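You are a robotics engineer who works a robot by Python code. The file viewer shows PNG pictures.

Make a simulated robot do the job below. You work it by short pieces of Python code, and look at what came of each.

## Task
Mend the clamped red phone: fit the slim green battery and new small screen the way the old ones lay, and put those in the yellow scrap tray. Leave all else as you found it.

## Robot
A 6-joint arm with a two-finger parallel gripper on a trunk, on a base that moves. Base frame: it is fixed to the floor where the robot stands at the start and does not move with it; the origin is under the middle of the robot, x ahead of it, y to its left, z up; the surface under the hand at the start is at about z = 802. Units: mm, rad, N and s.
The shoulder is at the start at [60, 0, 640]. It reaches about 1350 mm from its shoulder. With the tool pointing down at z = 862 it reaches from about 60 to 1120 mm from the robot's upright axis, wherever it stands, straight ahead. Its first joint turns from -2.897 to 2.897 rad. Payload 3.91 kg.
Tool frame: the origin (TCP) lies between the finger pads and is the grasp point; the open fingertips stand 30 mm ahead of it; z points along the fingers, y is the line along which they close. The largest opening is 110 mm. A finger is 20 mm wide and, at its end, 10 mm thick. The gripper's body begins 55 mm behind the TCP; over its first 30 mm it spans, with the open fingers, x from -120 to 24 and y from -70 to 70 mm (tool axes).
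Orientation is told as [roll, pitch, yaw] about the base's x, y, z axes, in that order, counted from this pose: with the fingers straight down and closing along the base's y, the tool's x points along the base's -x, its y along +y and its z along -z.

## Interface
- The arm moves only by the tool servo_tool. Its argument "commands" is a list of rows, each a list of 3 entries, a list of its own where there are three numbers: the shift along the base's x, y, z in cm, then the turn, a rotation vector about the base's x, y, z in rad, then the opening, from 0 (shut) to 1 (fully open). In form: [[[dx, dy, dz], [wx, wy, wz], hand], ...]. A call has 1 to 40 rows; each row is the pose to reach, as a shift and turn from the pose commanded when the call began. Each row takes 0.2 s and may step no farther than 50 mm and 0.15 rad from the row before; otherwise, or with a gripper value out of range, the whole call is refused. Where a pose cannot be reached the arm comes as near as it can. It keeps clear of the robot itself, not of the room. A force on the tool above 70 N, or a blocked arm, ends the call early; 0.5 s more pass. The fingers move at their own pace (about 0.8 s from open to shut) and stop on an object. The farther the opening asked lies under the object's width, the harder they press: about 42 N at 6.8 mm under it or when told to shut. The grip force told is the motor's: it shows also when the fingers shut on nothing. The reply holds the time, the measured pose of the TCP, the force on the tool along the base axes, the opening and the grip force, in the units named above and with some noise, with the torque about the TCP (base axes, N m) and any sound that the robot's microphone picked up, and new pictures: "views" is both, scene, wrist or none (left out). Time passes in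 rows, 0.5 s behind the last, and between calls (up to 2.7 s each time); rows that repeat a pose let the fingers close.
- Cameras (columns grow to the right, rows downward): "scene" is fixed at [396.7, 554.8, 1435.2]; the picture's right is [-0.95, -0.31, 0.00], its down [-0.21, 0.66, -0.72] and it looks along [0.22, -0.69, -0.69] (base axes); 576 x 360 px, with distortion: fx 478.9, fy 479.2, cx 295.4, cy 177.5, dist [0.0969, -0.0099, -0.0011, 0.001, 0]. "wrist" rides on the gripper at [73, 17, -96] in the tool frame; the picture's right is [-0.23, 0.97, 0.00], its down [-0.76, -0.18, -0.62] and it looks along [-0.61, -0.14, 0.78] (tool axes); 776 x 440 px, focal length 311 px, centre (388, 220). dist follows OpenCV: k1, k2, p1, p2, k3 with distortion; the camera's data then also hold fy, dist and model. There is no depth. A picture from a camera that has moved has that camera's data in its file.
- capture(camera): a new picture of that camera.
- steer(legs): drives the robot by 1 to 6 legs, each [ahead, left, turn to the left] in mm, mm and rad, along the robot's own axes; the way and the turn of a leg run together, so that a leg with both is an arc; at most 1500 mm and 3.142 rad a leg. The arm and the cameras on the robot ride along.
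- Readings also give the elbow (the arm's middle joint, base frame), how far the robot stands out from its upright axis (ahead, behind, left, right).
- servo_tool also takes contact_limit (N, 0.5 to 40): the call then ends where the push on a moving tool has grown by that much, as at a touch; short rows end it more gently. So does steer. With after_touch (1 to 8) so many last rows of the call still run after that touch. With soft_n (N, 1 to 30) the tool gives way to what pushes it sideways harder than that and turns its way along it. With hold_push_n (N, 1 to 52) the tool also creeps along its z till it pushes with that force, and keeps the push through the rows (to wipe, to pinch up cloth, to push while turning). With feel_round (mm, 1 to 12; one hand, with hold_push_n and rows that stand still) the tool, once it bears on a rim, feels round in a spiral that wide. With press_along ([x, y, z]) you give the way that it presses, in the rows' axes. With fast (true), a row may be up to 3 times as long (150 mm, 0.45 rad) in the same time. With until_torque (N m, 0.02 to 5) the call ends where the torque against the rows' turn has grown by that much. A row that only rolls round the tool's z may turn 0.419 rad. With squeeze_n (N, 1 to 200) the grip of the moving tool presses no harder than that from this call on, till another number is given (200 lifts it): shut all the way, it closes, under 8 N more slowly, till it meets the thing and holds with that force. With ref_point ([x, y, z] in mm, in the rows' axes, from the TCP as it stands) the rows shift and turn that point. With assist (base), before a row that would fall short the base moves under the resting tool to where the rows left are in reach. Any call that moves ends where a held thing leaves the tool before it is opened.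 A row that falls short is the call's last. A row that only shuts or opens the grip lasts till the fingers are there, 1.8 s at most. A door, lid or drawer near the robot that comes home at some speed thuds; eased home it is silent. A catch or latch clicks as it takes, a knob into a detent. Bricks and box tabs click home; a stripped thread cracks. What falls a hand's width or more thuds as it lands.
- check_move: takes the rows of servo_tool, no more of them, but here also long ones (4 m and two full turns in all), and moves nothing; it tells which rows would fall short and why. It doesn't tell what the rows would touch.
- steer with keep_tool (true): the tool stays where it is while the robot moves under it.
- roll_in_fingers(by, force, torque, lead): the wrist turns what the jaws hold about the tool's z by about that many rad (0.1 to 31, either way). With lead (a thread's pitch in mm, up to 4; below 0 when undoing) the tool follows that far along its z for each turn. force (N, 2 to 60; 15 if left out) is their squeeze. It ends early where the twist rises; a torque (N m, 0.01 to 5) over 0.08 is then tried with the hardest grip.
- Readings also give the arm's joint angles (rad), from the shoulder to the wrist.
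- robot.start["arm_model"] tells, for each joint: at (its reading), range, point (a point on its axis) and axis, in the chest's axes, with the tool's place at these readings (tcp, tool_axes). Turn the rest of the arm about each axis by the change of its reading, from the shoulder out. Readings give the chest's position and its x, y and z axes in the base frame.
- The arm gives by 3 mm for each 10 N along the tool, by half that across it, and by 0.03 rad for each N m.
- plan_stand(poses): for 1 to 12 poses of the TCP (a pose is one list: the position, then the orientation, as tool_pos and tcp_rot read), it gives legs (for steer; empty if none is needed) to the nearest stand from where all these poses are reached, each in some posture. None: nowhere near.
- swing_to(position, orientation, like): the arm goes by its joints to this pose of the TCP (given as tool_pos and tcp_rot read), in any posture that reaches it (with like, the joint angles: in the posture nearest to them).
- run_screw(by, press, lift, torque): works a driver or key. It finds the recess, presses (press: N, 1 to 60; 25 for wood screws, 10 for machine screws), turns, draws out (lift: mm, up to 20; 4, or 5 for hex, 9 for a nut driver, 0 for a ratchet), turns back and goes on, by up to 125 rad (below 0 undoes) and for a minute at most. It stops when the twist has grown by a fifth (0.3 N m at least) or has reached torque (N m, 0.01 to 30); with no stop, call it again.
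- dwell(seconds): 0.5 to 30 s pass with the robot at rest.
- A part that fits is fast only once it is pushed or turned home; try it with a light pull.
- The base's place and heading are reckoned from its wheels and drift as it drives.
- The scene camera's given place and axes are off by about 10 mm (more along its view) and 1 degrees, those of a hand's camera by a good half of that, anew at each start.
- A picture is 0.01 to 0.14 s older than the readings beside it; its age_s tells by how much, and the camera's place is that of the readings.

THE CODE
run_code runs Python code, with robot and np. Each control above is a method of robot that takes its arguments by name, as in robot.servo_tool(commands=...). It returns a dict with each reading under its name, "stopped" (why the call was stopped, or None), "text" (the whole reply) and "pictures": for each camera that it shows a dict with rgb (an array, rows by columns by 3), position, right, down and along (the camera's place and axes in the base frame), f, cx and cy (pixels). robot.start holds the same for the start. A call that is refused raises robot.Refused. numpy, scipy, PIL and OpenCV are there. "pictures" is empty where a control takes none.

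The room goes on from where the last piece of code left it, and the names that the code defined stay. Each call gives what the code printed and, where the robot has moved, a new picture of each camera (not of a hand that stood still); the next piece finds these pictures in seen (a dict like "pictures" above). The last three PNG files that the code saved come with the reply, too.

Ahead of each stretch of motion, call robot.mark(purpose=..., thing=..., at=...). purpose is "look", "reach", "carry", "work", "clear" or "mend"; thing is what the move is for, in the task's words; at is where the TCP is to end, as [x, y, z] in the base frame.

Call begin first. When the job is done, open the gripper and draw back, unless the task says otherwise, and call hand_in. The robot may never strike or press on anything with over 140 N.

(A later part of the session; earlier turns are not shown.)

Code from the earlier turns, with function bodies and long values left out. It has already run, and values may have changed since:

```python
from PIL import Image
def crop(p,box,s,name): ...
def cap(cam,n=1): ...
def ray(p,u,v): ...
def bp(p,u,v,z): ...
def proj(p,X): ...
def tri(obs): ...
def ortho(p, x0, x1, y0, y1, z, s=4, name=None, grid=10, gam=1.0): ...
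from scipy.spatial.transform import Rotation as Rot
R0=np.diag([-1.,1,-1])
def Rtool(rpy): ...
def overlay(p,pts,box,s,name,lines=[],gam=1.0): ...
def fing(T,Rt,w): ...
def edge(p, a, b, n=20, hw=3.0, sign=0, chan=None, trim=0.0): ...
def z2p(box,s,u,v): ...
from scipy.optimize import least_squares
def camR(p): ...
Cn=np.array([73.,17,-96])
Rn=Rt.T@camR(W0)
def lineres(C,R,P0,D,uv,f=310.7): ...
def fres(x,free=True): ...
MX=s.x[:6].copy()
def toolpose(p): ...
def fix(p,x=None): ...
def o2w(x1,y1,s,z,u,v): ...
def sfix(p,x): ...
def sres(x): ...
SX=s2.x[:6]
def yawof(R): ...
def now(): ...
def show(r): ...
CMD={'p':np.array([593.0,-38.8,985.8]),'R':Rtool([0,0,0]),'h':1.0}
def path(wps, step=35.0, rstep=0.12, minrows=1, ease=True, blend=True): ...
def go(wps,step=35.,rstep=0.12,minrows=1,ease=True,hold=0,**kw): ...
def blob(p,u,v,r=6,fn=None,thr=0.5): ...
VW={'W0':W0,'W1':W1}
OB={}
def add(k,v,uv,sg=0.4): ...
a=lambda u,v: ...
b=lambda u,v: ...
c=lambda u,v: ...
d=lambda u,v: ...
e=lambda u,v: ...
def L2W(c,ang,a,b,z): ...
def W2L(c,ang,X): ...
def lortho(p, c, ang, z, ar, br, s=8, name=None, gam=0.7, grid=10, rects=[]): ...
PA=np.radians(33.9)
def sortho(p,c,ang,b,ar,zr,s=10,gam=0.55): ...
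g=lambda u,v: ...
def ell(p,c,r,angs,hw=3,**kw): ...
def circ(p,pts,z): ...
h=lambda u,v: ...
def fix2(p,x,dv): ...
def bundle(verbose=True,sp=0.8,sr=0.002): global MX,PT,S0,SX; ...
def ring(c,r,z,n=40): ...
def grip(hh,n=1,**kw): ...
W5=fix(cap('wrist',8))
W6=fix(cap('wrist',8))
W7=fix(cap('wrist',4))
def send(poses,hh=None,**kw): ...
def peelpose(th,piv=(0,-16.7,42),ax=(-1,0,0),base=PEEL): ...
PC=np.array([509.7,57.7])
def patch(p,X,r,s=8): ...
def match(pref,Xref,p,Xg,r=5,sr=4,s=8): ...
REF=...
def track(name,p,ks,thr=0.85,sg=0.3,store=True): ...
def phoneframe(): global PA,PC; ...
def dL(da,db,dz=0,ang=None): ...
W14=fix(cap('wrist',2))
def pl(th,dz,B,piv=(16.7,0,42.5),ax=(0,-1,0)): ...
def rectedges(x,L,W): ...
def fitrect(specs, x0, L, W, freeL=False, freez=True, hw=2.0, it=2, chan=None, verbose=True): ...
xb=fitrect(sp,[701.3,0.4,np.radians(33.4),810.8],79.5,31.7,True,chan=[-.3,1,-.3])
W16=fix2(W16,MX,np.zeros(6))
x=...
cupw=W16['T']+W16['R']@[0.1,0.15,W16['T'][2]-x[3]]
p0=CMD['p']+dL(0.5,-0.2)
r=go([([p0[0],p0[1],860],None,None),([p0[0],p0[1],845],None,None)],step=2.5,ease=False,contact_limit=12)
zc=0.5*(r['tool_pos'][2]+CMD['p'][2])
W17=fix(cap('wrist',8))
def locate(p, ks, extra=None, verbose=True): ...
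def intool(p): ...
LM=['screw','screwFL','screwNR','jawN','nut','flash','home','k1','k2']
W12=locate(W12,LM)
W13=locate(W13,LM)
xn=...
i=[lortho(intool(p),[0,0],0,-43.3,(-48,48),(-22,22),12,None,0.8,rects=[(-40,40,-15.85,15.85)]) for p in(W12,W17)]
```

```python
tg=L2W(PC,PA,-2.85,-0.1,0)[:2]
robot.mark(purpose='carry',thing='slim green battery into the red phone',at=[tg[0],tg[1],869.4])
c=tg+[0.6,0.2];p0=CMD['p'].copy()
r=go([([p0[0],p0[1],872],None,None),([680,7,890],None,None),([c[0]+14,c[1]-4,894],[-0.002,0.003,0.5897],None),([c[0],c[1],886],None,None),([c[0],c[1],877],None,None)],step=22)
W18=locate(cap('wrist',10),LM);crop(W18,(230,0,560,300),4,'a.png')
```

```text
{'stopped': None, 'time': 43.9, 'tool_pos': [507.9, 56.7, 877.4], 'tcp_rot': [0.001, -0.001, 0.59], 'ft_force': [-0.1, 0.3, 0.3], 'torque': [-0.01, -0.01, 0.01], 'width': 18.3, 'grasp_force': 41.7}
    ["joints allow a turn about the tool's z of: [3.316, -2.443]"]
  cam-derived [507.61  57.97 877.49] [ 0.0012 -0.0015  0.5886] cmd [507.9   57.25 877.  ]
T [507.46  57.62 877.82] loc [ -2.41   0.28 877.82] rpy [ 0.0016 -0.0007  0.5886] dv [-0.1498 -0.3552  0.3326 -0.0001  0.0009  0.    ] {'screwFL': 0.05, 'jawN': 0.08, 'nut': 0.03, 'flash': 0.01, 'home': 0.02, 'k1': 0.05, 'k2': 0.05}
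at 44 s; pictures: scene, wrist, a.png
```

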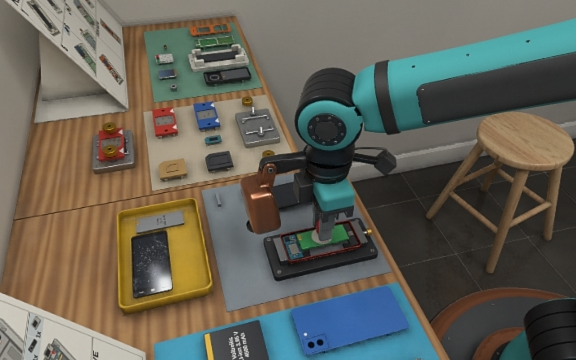

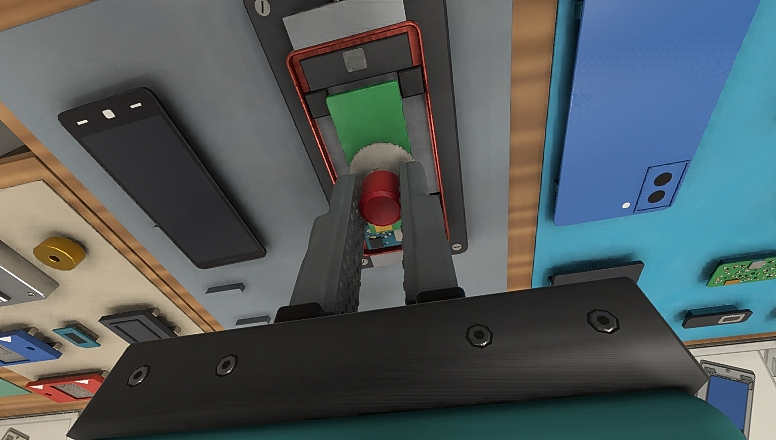

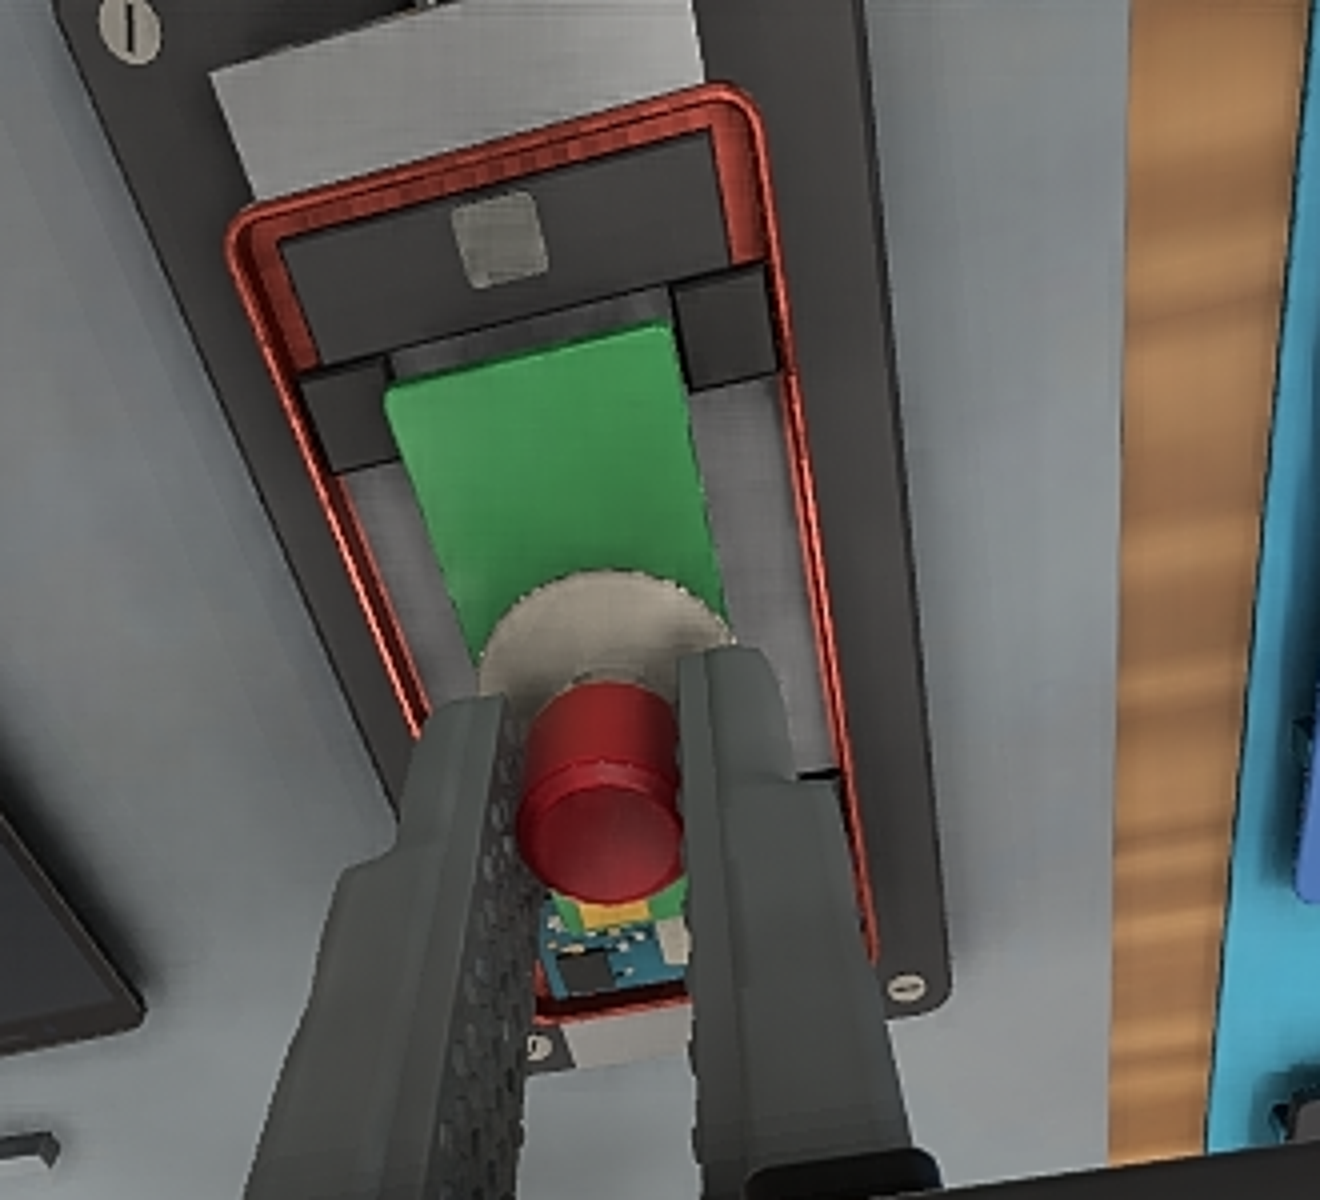

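```python
xn2=fitrect([(intool(W18),'n',.1,.9),(intool(W18),'l',.04,.3),(intool(W18),'r',.04,.35),(intool(W18),'f',.02,.1)],xn[:4],80,31.7,False,freez=False,hw=2,it=2,chan=[-.3,1,-.3])
def held(p,x): return W2L(PC,PA,p['T']+p['R']@R0@[x[0],x[1],x[3]]),np.degrees(yawof(p['R'])[2]+x[2]-PA)
print('old',held(W12,[1.0,0.12,np.radians(.2),-43.3]),'new',held(W18,xn2))
i=[lortho(p,PC,PA,z,(-62,45),(-30,30),11,None,0.8,5,rects=[(-43.4,36.6,-15.85,15.85)]) for p,z in((W12,826.1),(W18,W18['T'][2]-43.3))]
Image.fromarray(np.vstack(i)).save('a.png')
```

```text
[ -0.49  -0.05  -0.   -43.3   80.    31.7 ] deg -0.09 [('n', -0.0, 0.07), ('l', 0.03, 0.68), ('r', 0.08, 0.28), ('f', 0.4, 0.26)]
old (array([ -3.42014516,   0.03248369, 826.11637114]), 0.17802313119098107) new (array([ -2.86081061,   0.30253853, 834.5238569 ]), -0.030356118364749534)
at 44 s; pictures: a.png
```

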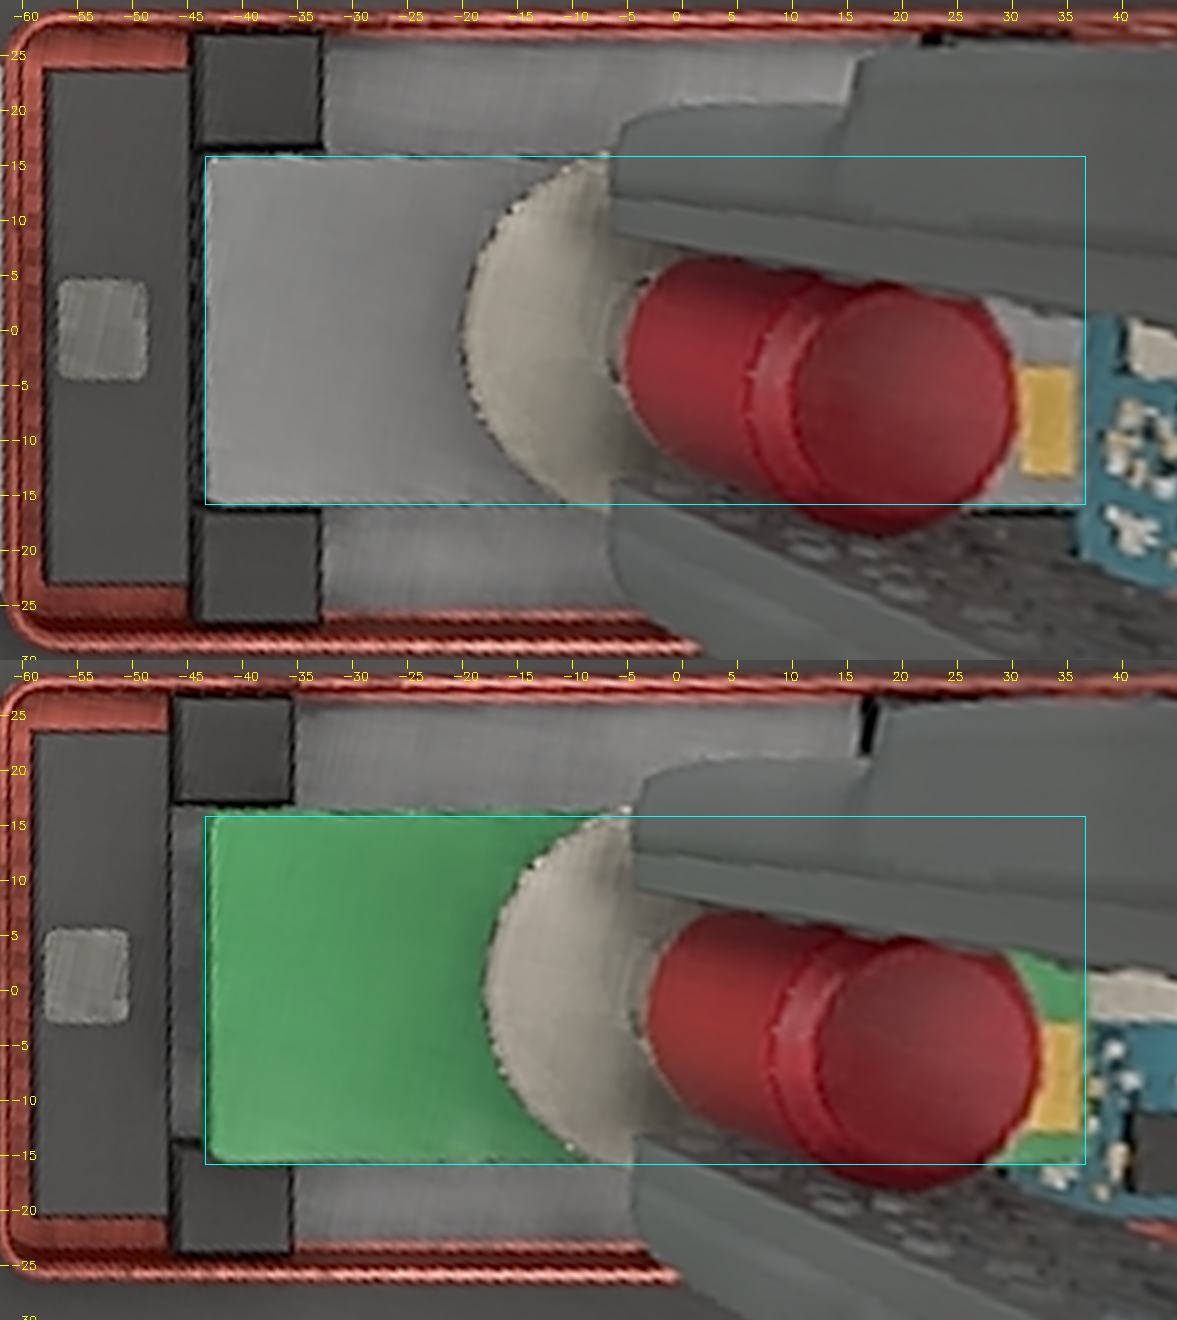

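```python
p0=CMD['p']+dL(-0.9,-0.27)
r=go([([p0[0],p0[1],875.5],None,None),([p0[0],p0[1],864],None,None)],step=1.6,ease=False,contact_limit=4)
zc=0.5*(r['tool_pos'][2]+CMD['p'][2]);CMD['p']=np.array([p0[0],p0[1],zc]);print(zc)
W19=locate(cap('wrist',10),LM);crop(W19,(230,0,560,300),4,'a.png');print(held(W19,xn2))
```

```text
{'stopped': "stopped in row 8: the force on the tool changed by as much as was asked; the commanded pose now lies on the row's line, as far along as the tool got", 'time': 46.1, 'tool_pos': [505.5, 56.2, 869.5], 'tcp_rot': [0.001, -0.002, 0.59], 'ft_force': [0.0, 0.3, 0.7], 'torque': [0.01, -0.01, 0.0], 'width': 18.3, 'grasp_force': 41.9}
    ["joints allow a turn about the tool's z of: [3.316, -2.443]", "stopped in row 8: the force on the tool changed by as much as was asked; the commanded pose now lies on the row's line, as far along as the tool got"]
  cam-derived [506.85  57.02 869.34] [ 0.0024 -0.0024  0.5873] cmd [506.85  57.02 869.34]
869.4188243187356
T [506.67  56.49 869.42] loc [ -3.69  -0.21 869.42] rpy [ 0.0022 -0.0024  0.5885] dv [-0.1882 -0.5265  0.079  -0.0003 -0.0001  0.0012] {'screwFL': 0.06, 'jawN': 0.07, 'nut': 0.03, 'flash': 0.1, 'home': 0.03, 'k1': 0.04, 'k2': 0.02}
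(array([ -4.07289368,  -0.16586846, 826.11567033]), -0.03718414362979237)
at 46 s; pictures: scene, wrist, a.png
```

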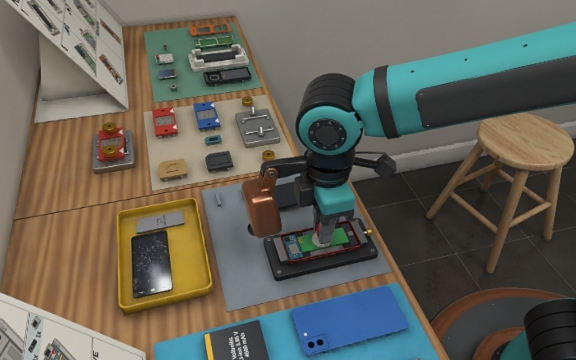

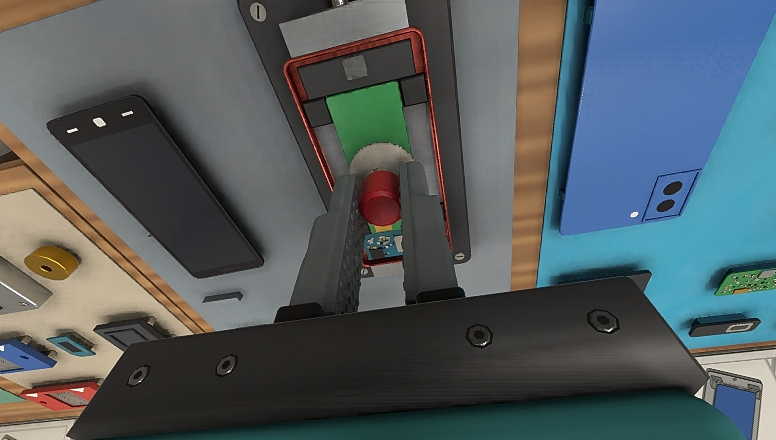

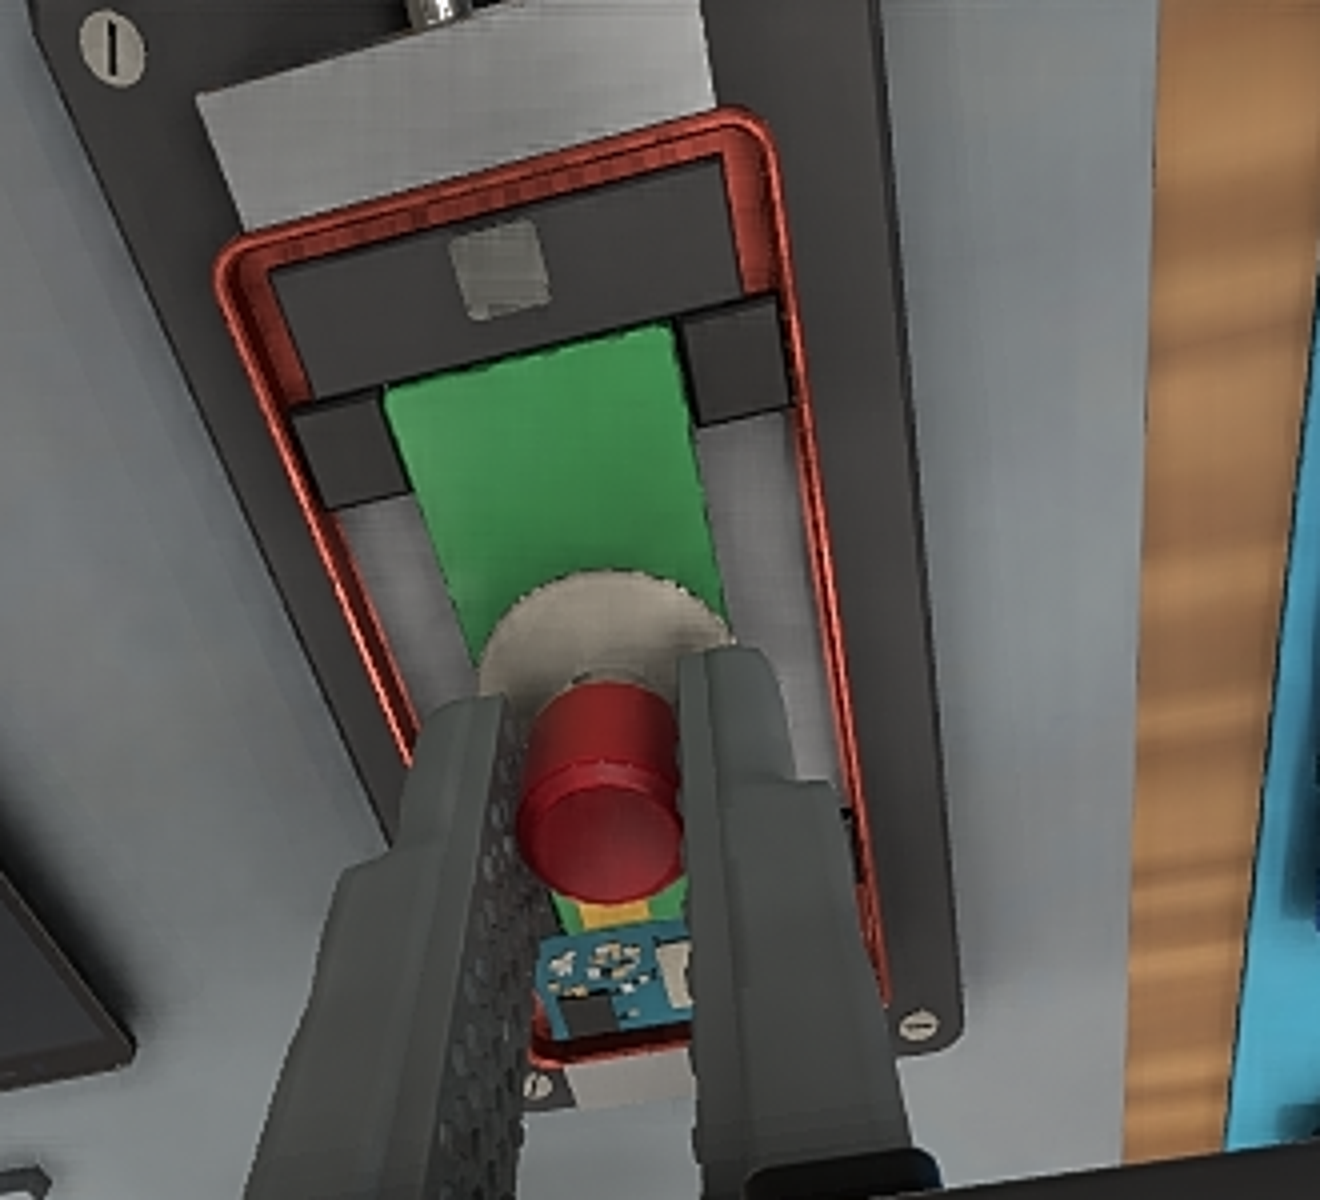

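```python
B={'p':CMD['p'].copy(),'R':CMD['R'].copy()}
robot.mark(purpose='work',thing='press the green battery home and peel the suction cup off',at=list(pl(0.2,-2,B)[0]))
r=send([pl(t,dz,B) for t,dz in((0.0,-2),(0.0,-4),(0.04,-4),(0.09,-3.5),(0.15,-3),(0.2,-2))],contact_limit=30)
W20=fix(cap('wrist',4));crop(W20,(230,0,560,300),4,'a.png')
```

```text
{'stopped': None, 'time': 47.9, 'tool_pos': [499.6, 51.9, 871.8], 'tcp_rot': [0.002, -0.198, 0.591], 'ft_force': [1.3, 0.4, 4.0], 'torque': [0.03, -0.01, 0.0], 'width': 18.3, 'grasp_force': 41.9}
    ["joints allow a turn about the tool's z of: [3.491, -2.443]"]
at 48 s; pictures: scene, wrist, a.png
```

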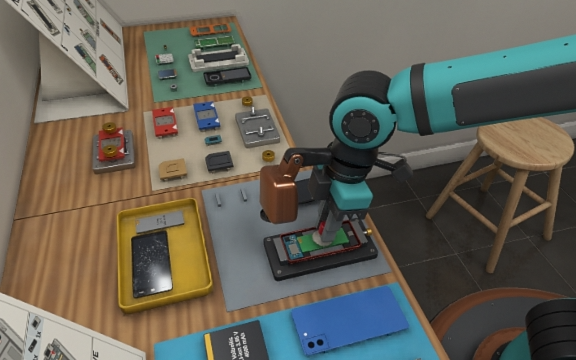

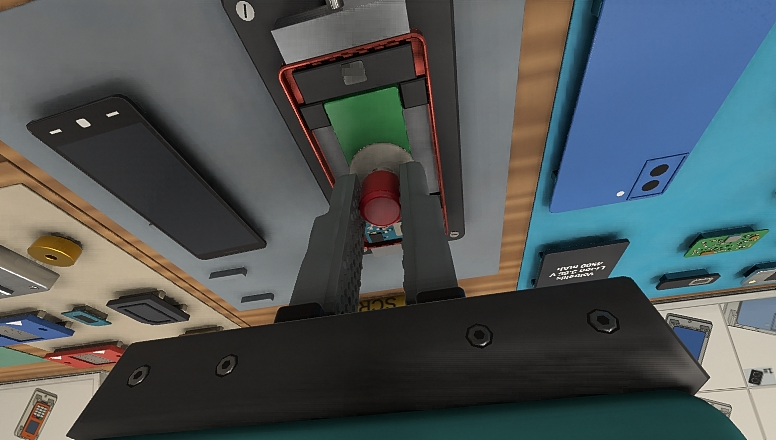

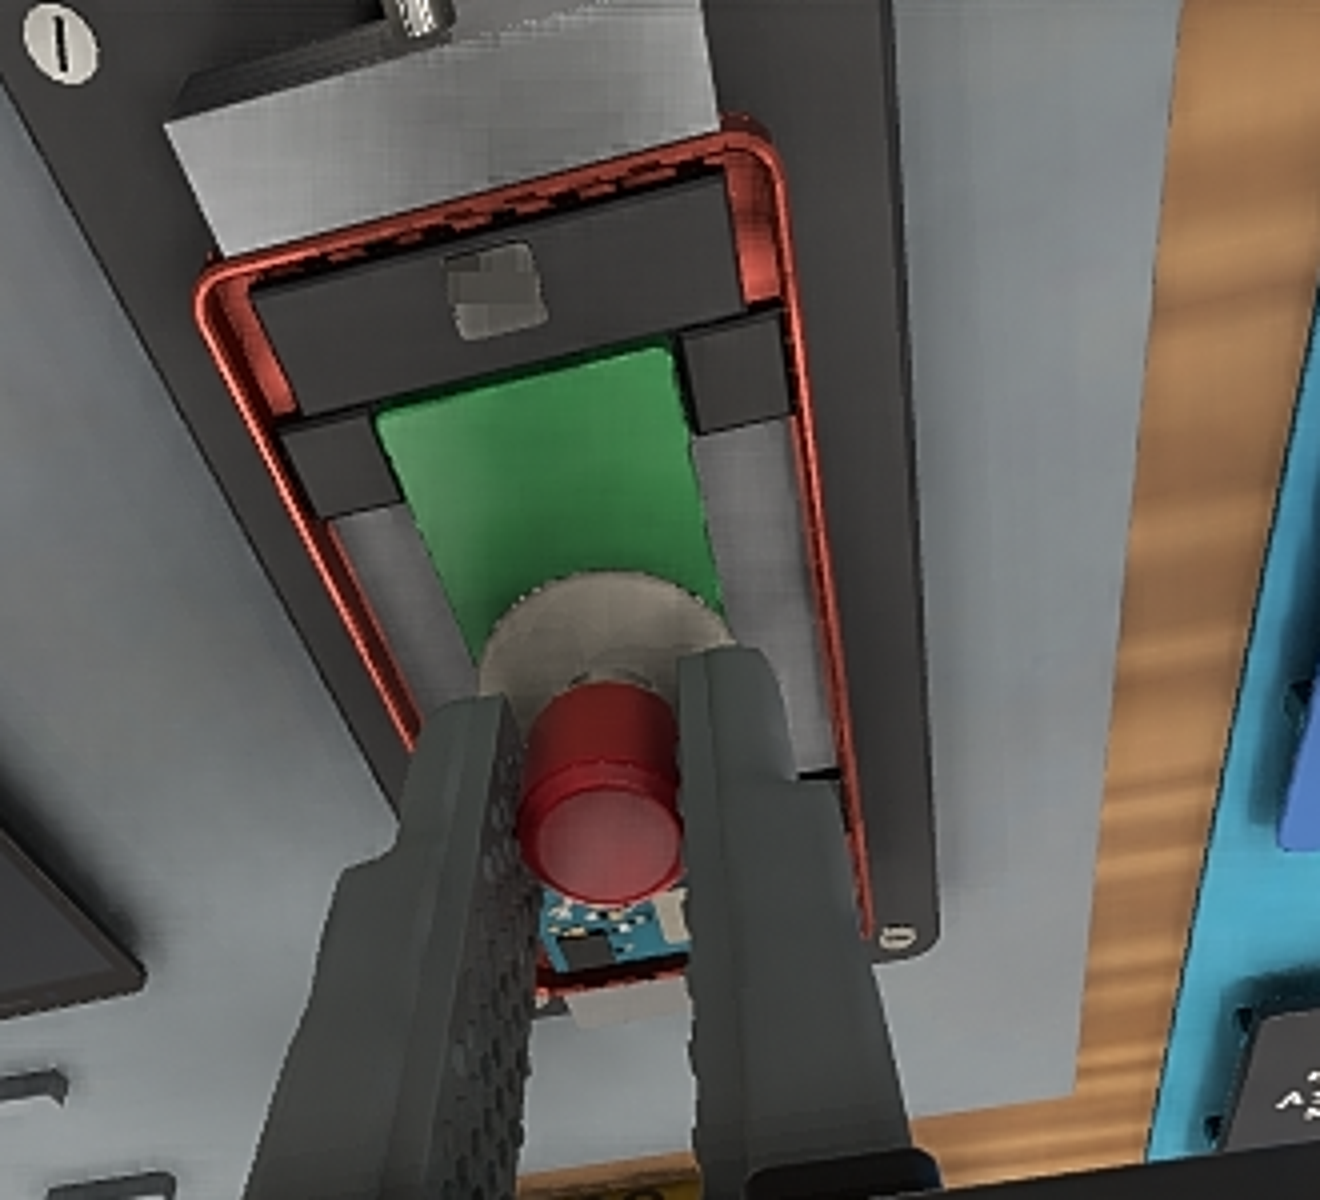

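```python
d=PT['k2']-PT['k1'];NA=float(np.arctan2(d[0],-d[1]));NC=((PT['k1']+PT['k2']+PT['home'])/3)[:2]+54.6*np.array([np.cos(NA),np.sin(NA)]);print(NC,np.degrees(NA))
robot.mark(purpose='reach',thing='new small screen, with the suction cup',at=[NC[0],NC[1],853.5])
p0=CMD['p'].copy();c=NC+[0.9,0.1]
r=go([([p0[0]-1,p0[1]-1,885],[0,-0.18,0.59],None),([515,32,893],[0,-0.12,0.595],None),([c[0]-8,c[1]+11,882],[0,0,NA],None),([c[0],c[1],864],[-0.002,0.003,NA],None)],step=22)
W21=locate(cap('wrist',10),LM);crop(W21,(230,0,560,300),4,'a.png')
S21=sfix(cap('scene',16),SX);lortho(S21,PC,PA,826,(-70,70),(-40,40),10,'b.png',0.7,5)
```

```text
[583.92791164 -51.84130598] 35.76848257249838
{'stopped': None, 'time': 50.3, 'tool_pos': [584.5, -50.9, 862.5], 'tcp_rot': [-0.001, -0.001, 0.625], 'ft_force': [0.7, -0.9, 0.1], 'torque': [0.02, -0.01, 0.0], 'width': 18.3, 'grasp_force': 41.6}
    ["joints allow a turn about the tool's z of: [3.665, -2.269]"]
  cam-derived [584.66 -51.54 862.36] [-0.0001 -0.0008  0.6234] cmd [584.83 -51.74 864.  ]
T [583.75 -51.65 863.32] loc [   0.51 -132.96  863.32] rpy [ 0.0007 -0.001   0.6248] dv [-0.9084 -0.1102  0.9603  0.0008  0.0003  0.0014] {'screw': 0.08, 'nut': 0.02, 'home': 0.02, 'k1': 0.06, 'k2': 0.04}
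at 50 s; pictures: scene, wrist, a.png, b.png
```

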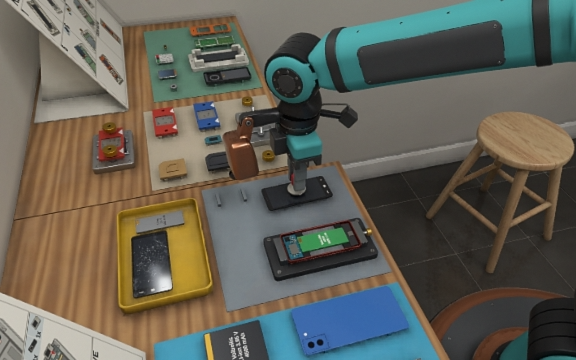

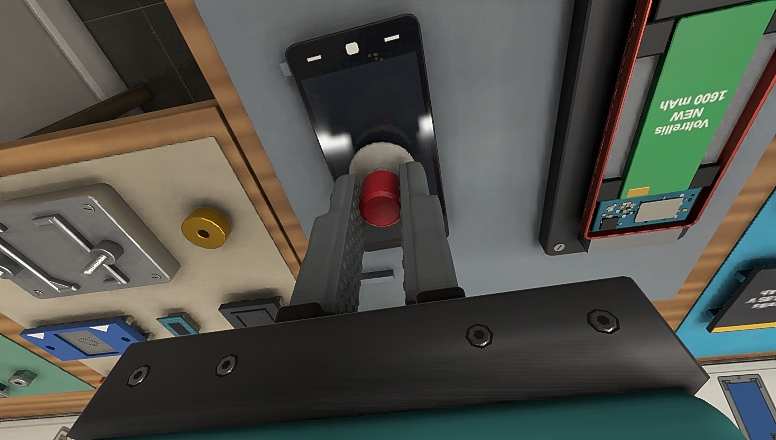

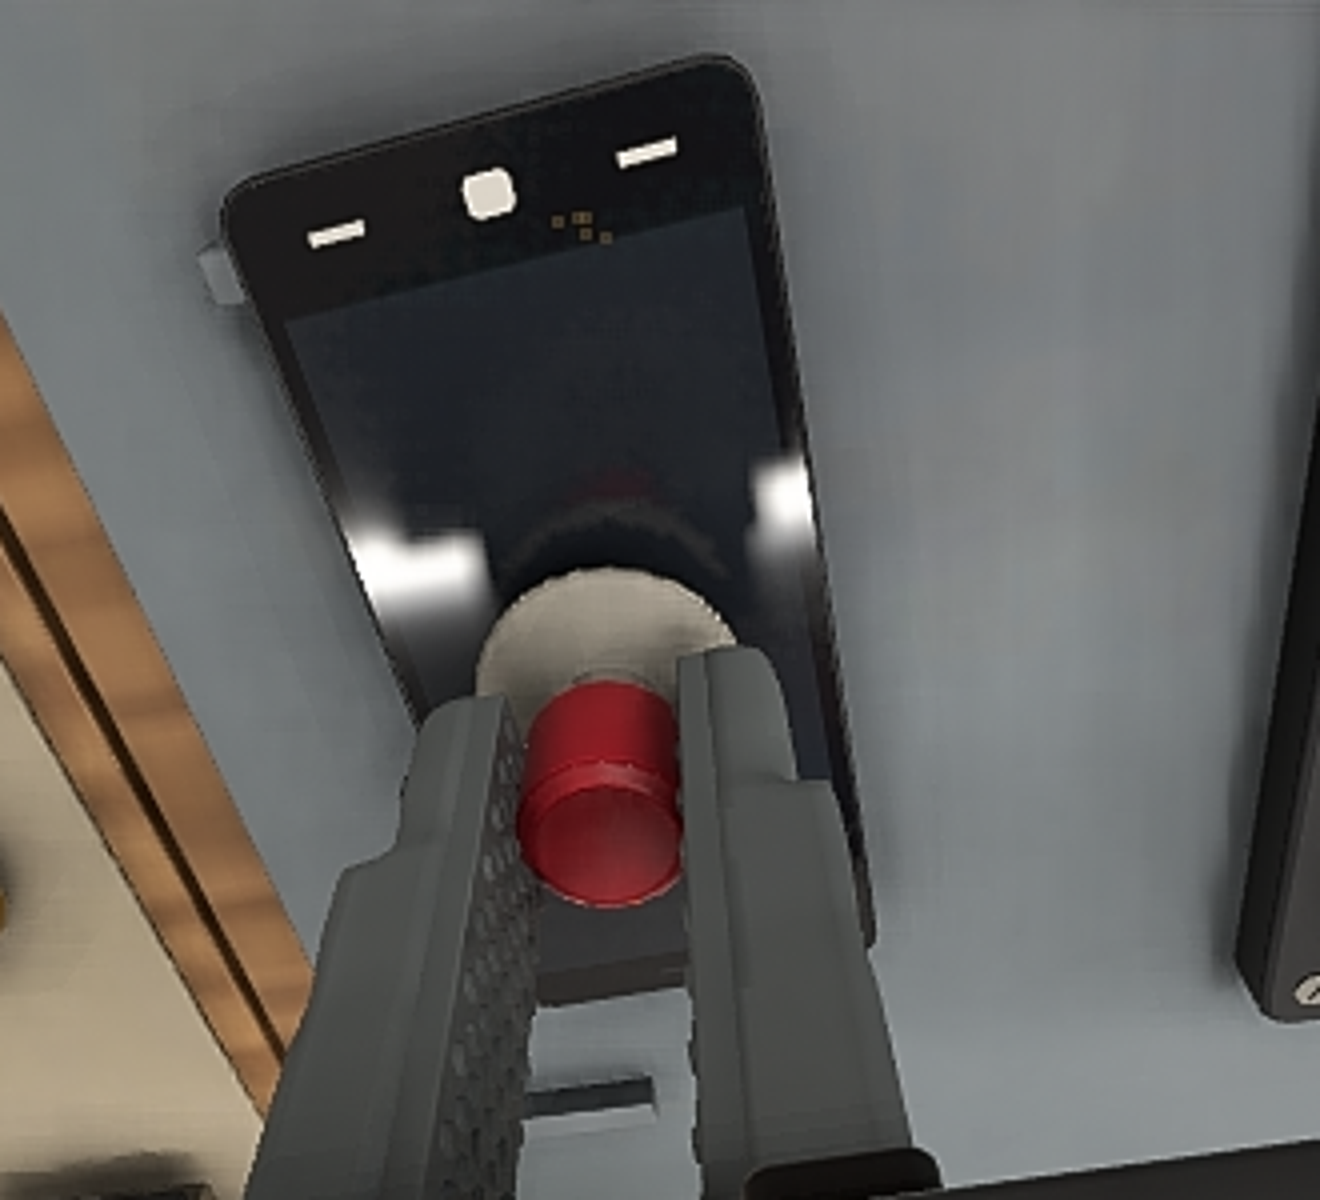

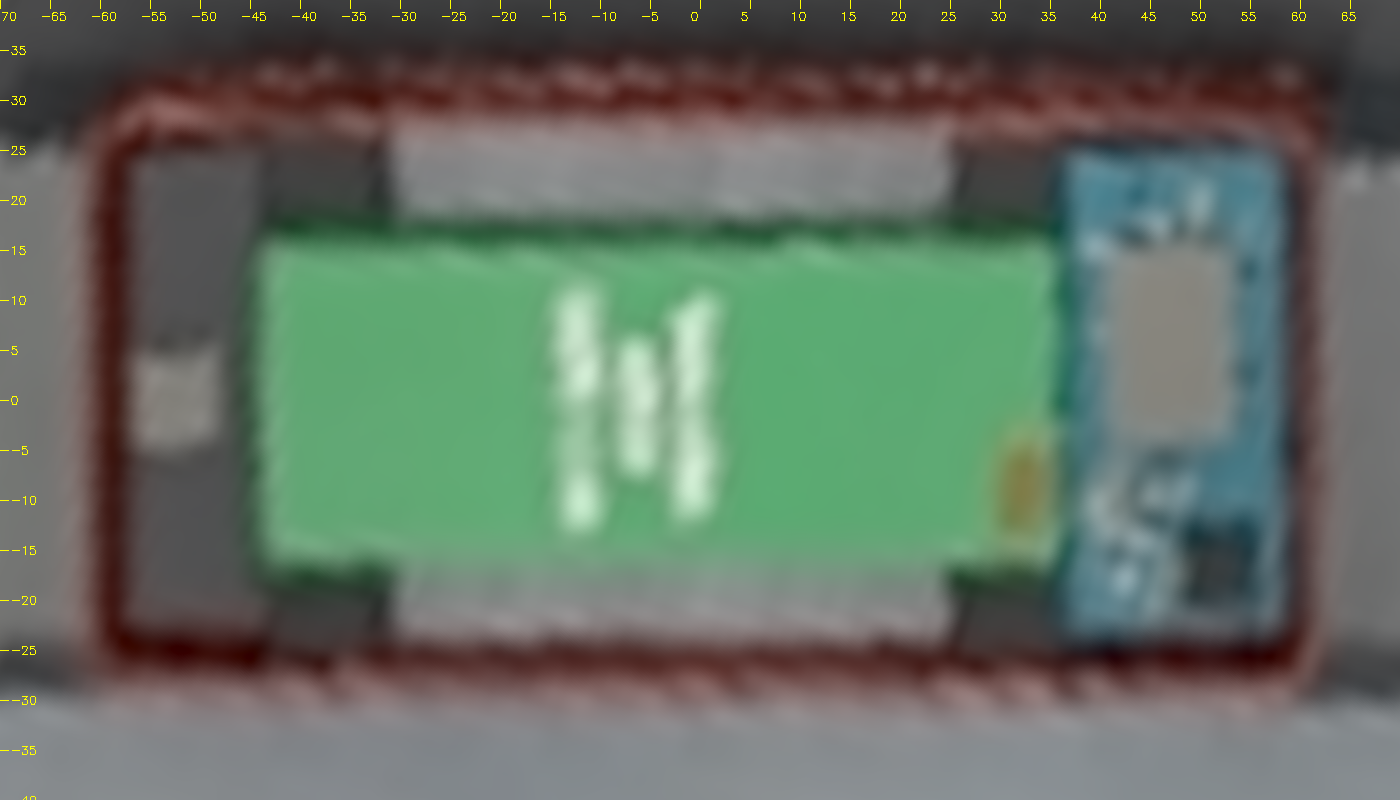

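```python
lortho(W21,PC,PA,826,(-40,70),(-35,35),12,'b.png',0.7,5,rects=[(-43.8,36.2,-15.85,15.85)])
robot.mark(purpose='work',thing='press the suction cup onto the new screen',at=[NC[0],NC[1],853])
p0=CMD['p'].copy()
r=go([([p0[0],p0[1],845],None,None)],step=2.5,ease=False,contact_limit=12)
assert r['stopped']
zc=0.5*(r['tool_pos'][2]+CMD['p'][2]);CMD['p']=np.array([p0[0],p0[1],zc]);print(zc)
W22=locate(cap('wrist',10),LM);crop(W22,(230,0,560,300),4,'a.png')
def keysin(p):
    q=intool(p);out=[]
    for b in(16.9,0,-16.9):
        uv=proj(q,[-54.6,b,-43.3])[0]
        for _ in range(3): uv=blob(p,*uv,11)
        out.append(bp(q,*uv,-43.3))
    out=np.array(out);d=out[2]-out[0];ang=np.arctan2(d[0],-d[1]);return np.r_[out.mean(0)[:2],ang,np.linalg.norm(d)]
for p in(W5,W6,W7,W22):print(keysin(p).round(4))
```

```text
{'stopped': "stopped in row 8: the force on the tool changed by as much as was asked; the commanded pose now lies on the row's line, as far along as the tool got", 'time': 52.4, 'tool_pos': [583.6, -52.0, 852.7], 'tcp_rot': [0.0, -0.002, 0.625], 'ft_force': [0.7, 0.8, 0.8], 'torque': [0.02, 0.0, 0.01], 'width': 18.3, 'grasp_force': 41.7}
    ["joints allow a turn about the tool's z of: [3.665, -2.269]", "stopped in row 8: the force on the tool changed by as much as was asked; the commanded pose now lies on the row's line, as far along as the tool got"]
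  cam-derived [583.58 -52.89 853.36] [-0.0018 -0.0004  0.625 ] cmd [583.58 -52.89 853.36]
853.0291247038431
T [583.98 -51.81 853.36] loc [   0.61 -133.21  853.36] rpy [-0.0004 -0.0014  0.6237] dv [ 0.4011  1.0885 -0.0016  0.0017 -0.     -0.0013] {'screw': 0.09, 'nut': 0.03, 'home': 0.02, 'k1': 0.05, 'k2': 0.07}
[-53.273    0.6509  -0.0099  34.0178]
[-53.2769   0.6509  -0.0101  34.0055]
[-53.2678   0.5896  -0.0095  34.0265]
[-54.7107  -0.0169  -0.0001  34.1078]
at 52 s; pictures: scene, wrist, b.png, a.png
```

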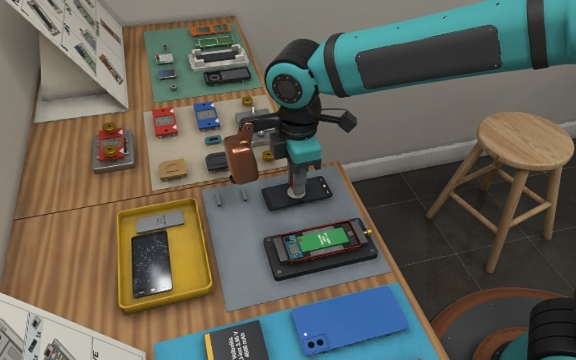

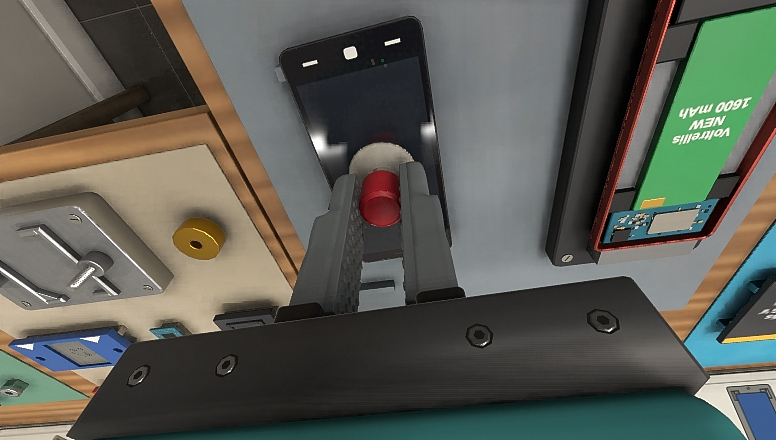

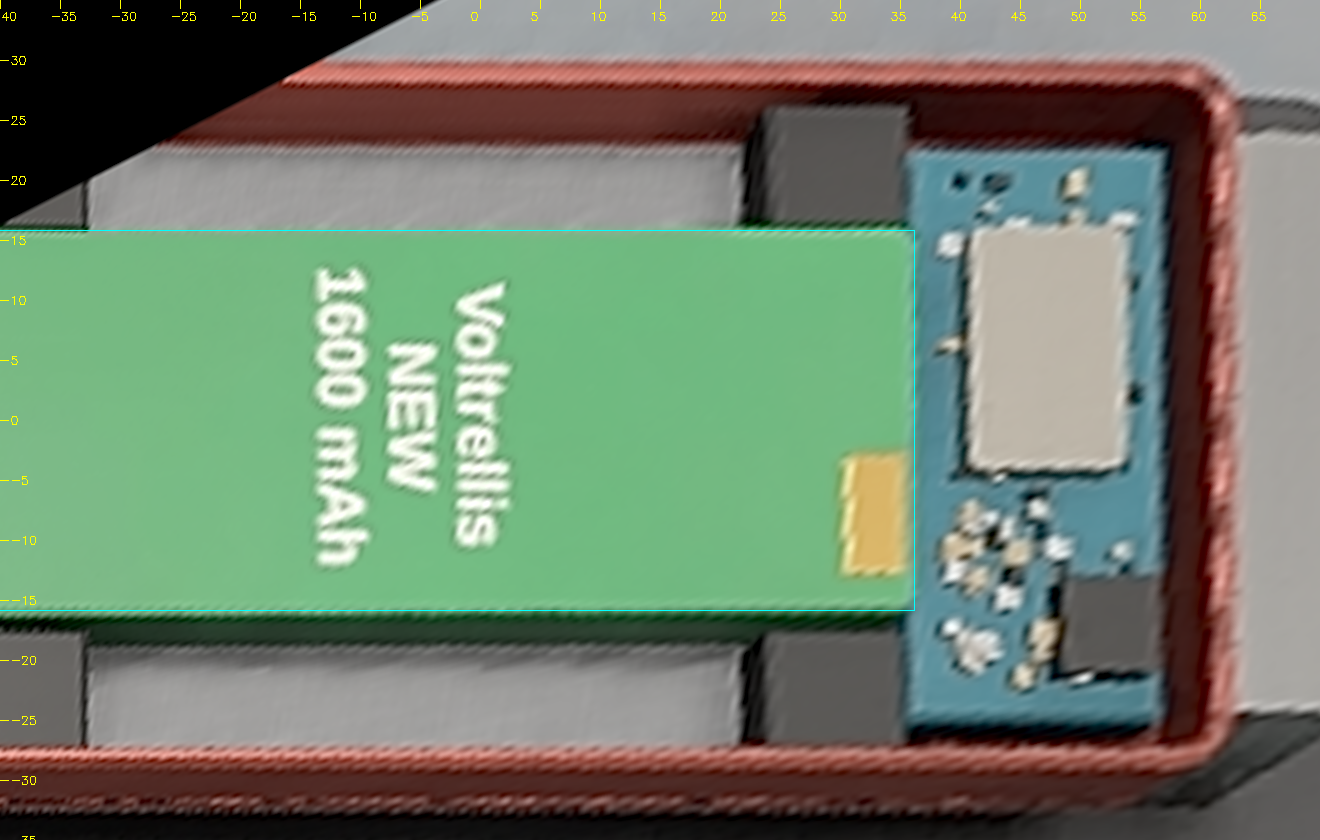

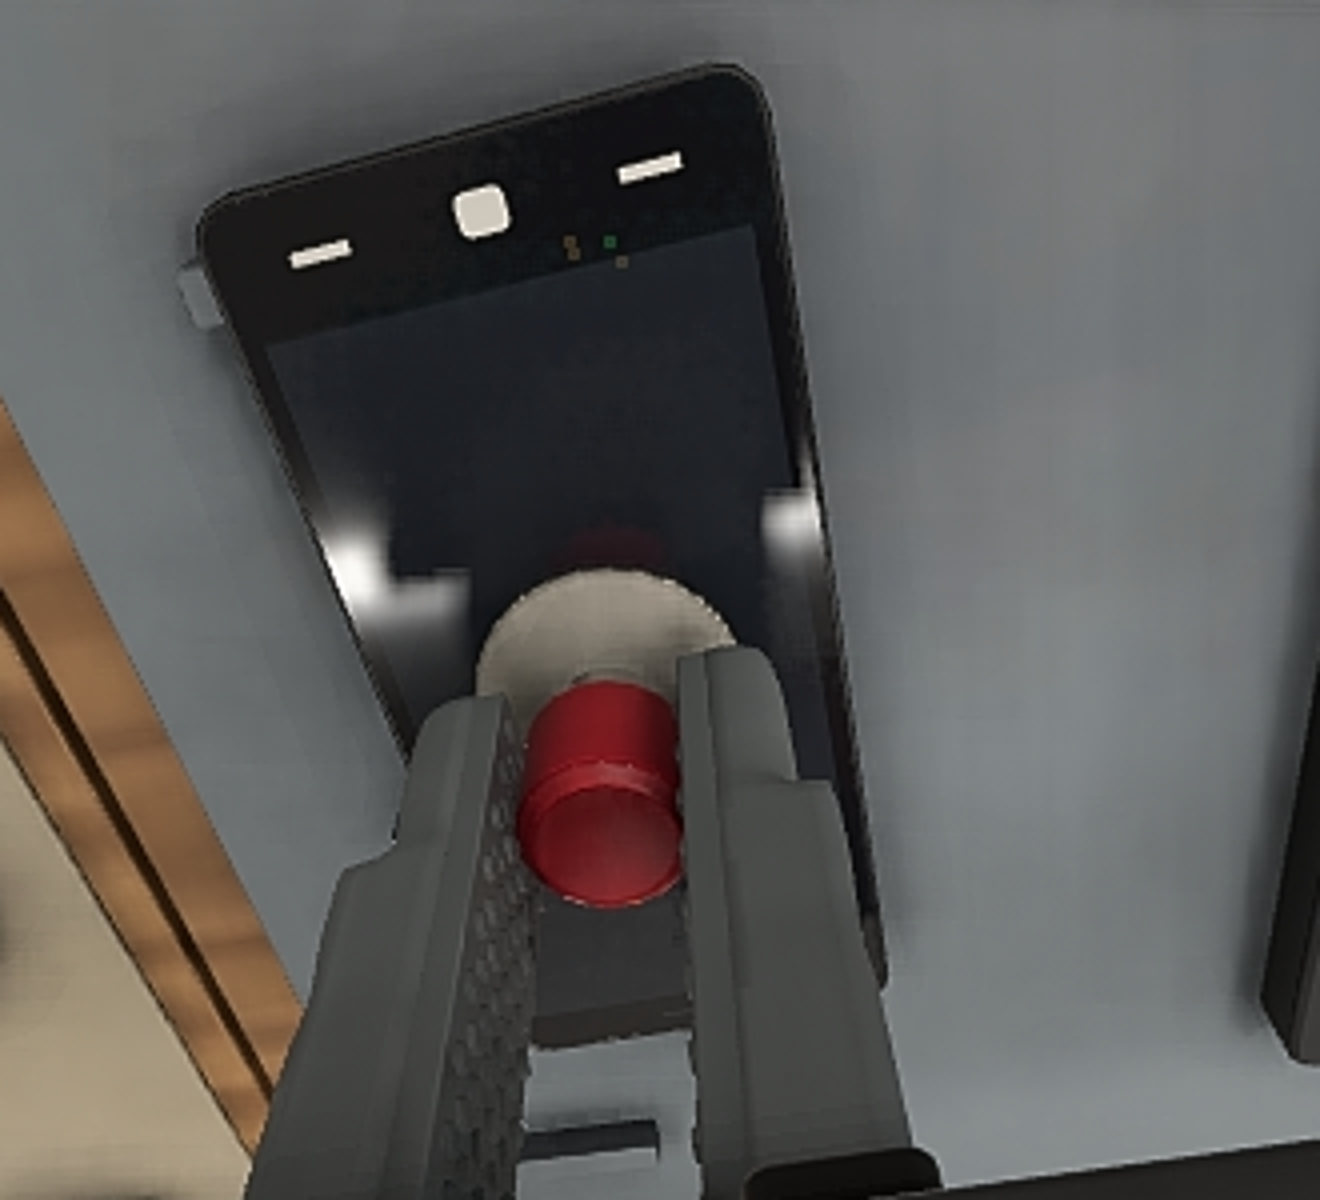

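```python
def scr(p,k):
    c=np.array([k[0]+54.6*np.cos(k[2]),k[1]+54.6*np.sin(k[2]),-43.3])
    return W2L(PC,PA,p['T']+p['R']@R0@c),yawof(p['R'])[2]+k[2]-PA
LM2=['screw','screwFL','screwNR','jawN','nut','flash']
W5l=locate(W5,LM2);ko=keysin(W5);kn=keysin(W22)
so=scr(W5l,ko);print('old screen',so,scr(W5,ko))
yaw=PA+so[1]-kn[2];tg=L2W(PC,PA,so[0][0]-(kn[0]+54.6),so[0][1]-kn[1],0)[:2];print(tg,yaw)
robot.mark(purpose='carry',thing='new small screen onto the red phone',at=[tg[0],tg[1],872.9])
c=tg+[0.4,-0.2];p0=CMD['p'].copy()
r=go([([p0[0],p0[1],872],None,None),([575,-38,890],None,None),([c[0]+8,c[1]-12,895],[-0.002,0.003,yaw+0.001],None),([c[0],c[1],888],None,None),([c[0],c[1],879],None,None)],step=20)
W23=locate(cap('wrist',10),LM2);crop(W23,(230,0,560,300),4,'a.png');kn=keysin(W23);print(kn,scr(W23,kn))
```

```text
T [508.64  57.62 872.86] loc [ -1.42  -0.37 872.86] rpy [ 0.0038 -0.0024  0.5959] dv [-0.0532 -0.0829 -1.0027 -0.0014  0.0002  0.0008] {'screwFL': 0.1, 'jawN': 0.05, 'nut': 0.03, 'flash': 0.01}
old screen (array([  0.0031468 ,  -0.07735268, 829.56704975]), -0.0015929039113022903) (array([ -0.00421245,  -0.08664968, 829.57258975]), -0.0016572754444593718)
[509.74628218  58.7291568 ] 0.5861675313534652
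{'stopped': None, 'time': 55.4, 'tool_pos': [508.7, 57.7, 879.6], 'tcp_rot': [-0.004, 0.003, 0.592], 'ft_force': [-0.6, -0.5, -0.7], 'torque': [0.01, 0.0, 0.0], 'width': 18.3, 'grasp_force': 41.6}
    ["joints allow a turn about the tool's z of: [3.316, -2.443]"]
  cam-derived [507.94  58.16 878.88] [-0.0015  0.0006  0.5904] cmd [510.15  58.53 879.  ]
T [509.11  58.9  878.94] loc [ -0.32   0.44 878.94] rpy [-0.0009  0.0003  0.5906] dv [1.1768 0.7427 0.0632 0.0007 0.     0.0002] {'screwFL': 0.01, 'nut': 0.02, 'flash': 0.02}
[-54.69341529  -0.04926606  -0.00065548  33.99135557] (array([ -0.42080017,   0.30909923, 835.64313267]), 0.002315824855557591)
at 55 s; pictures: scene, wrist, a.png
```

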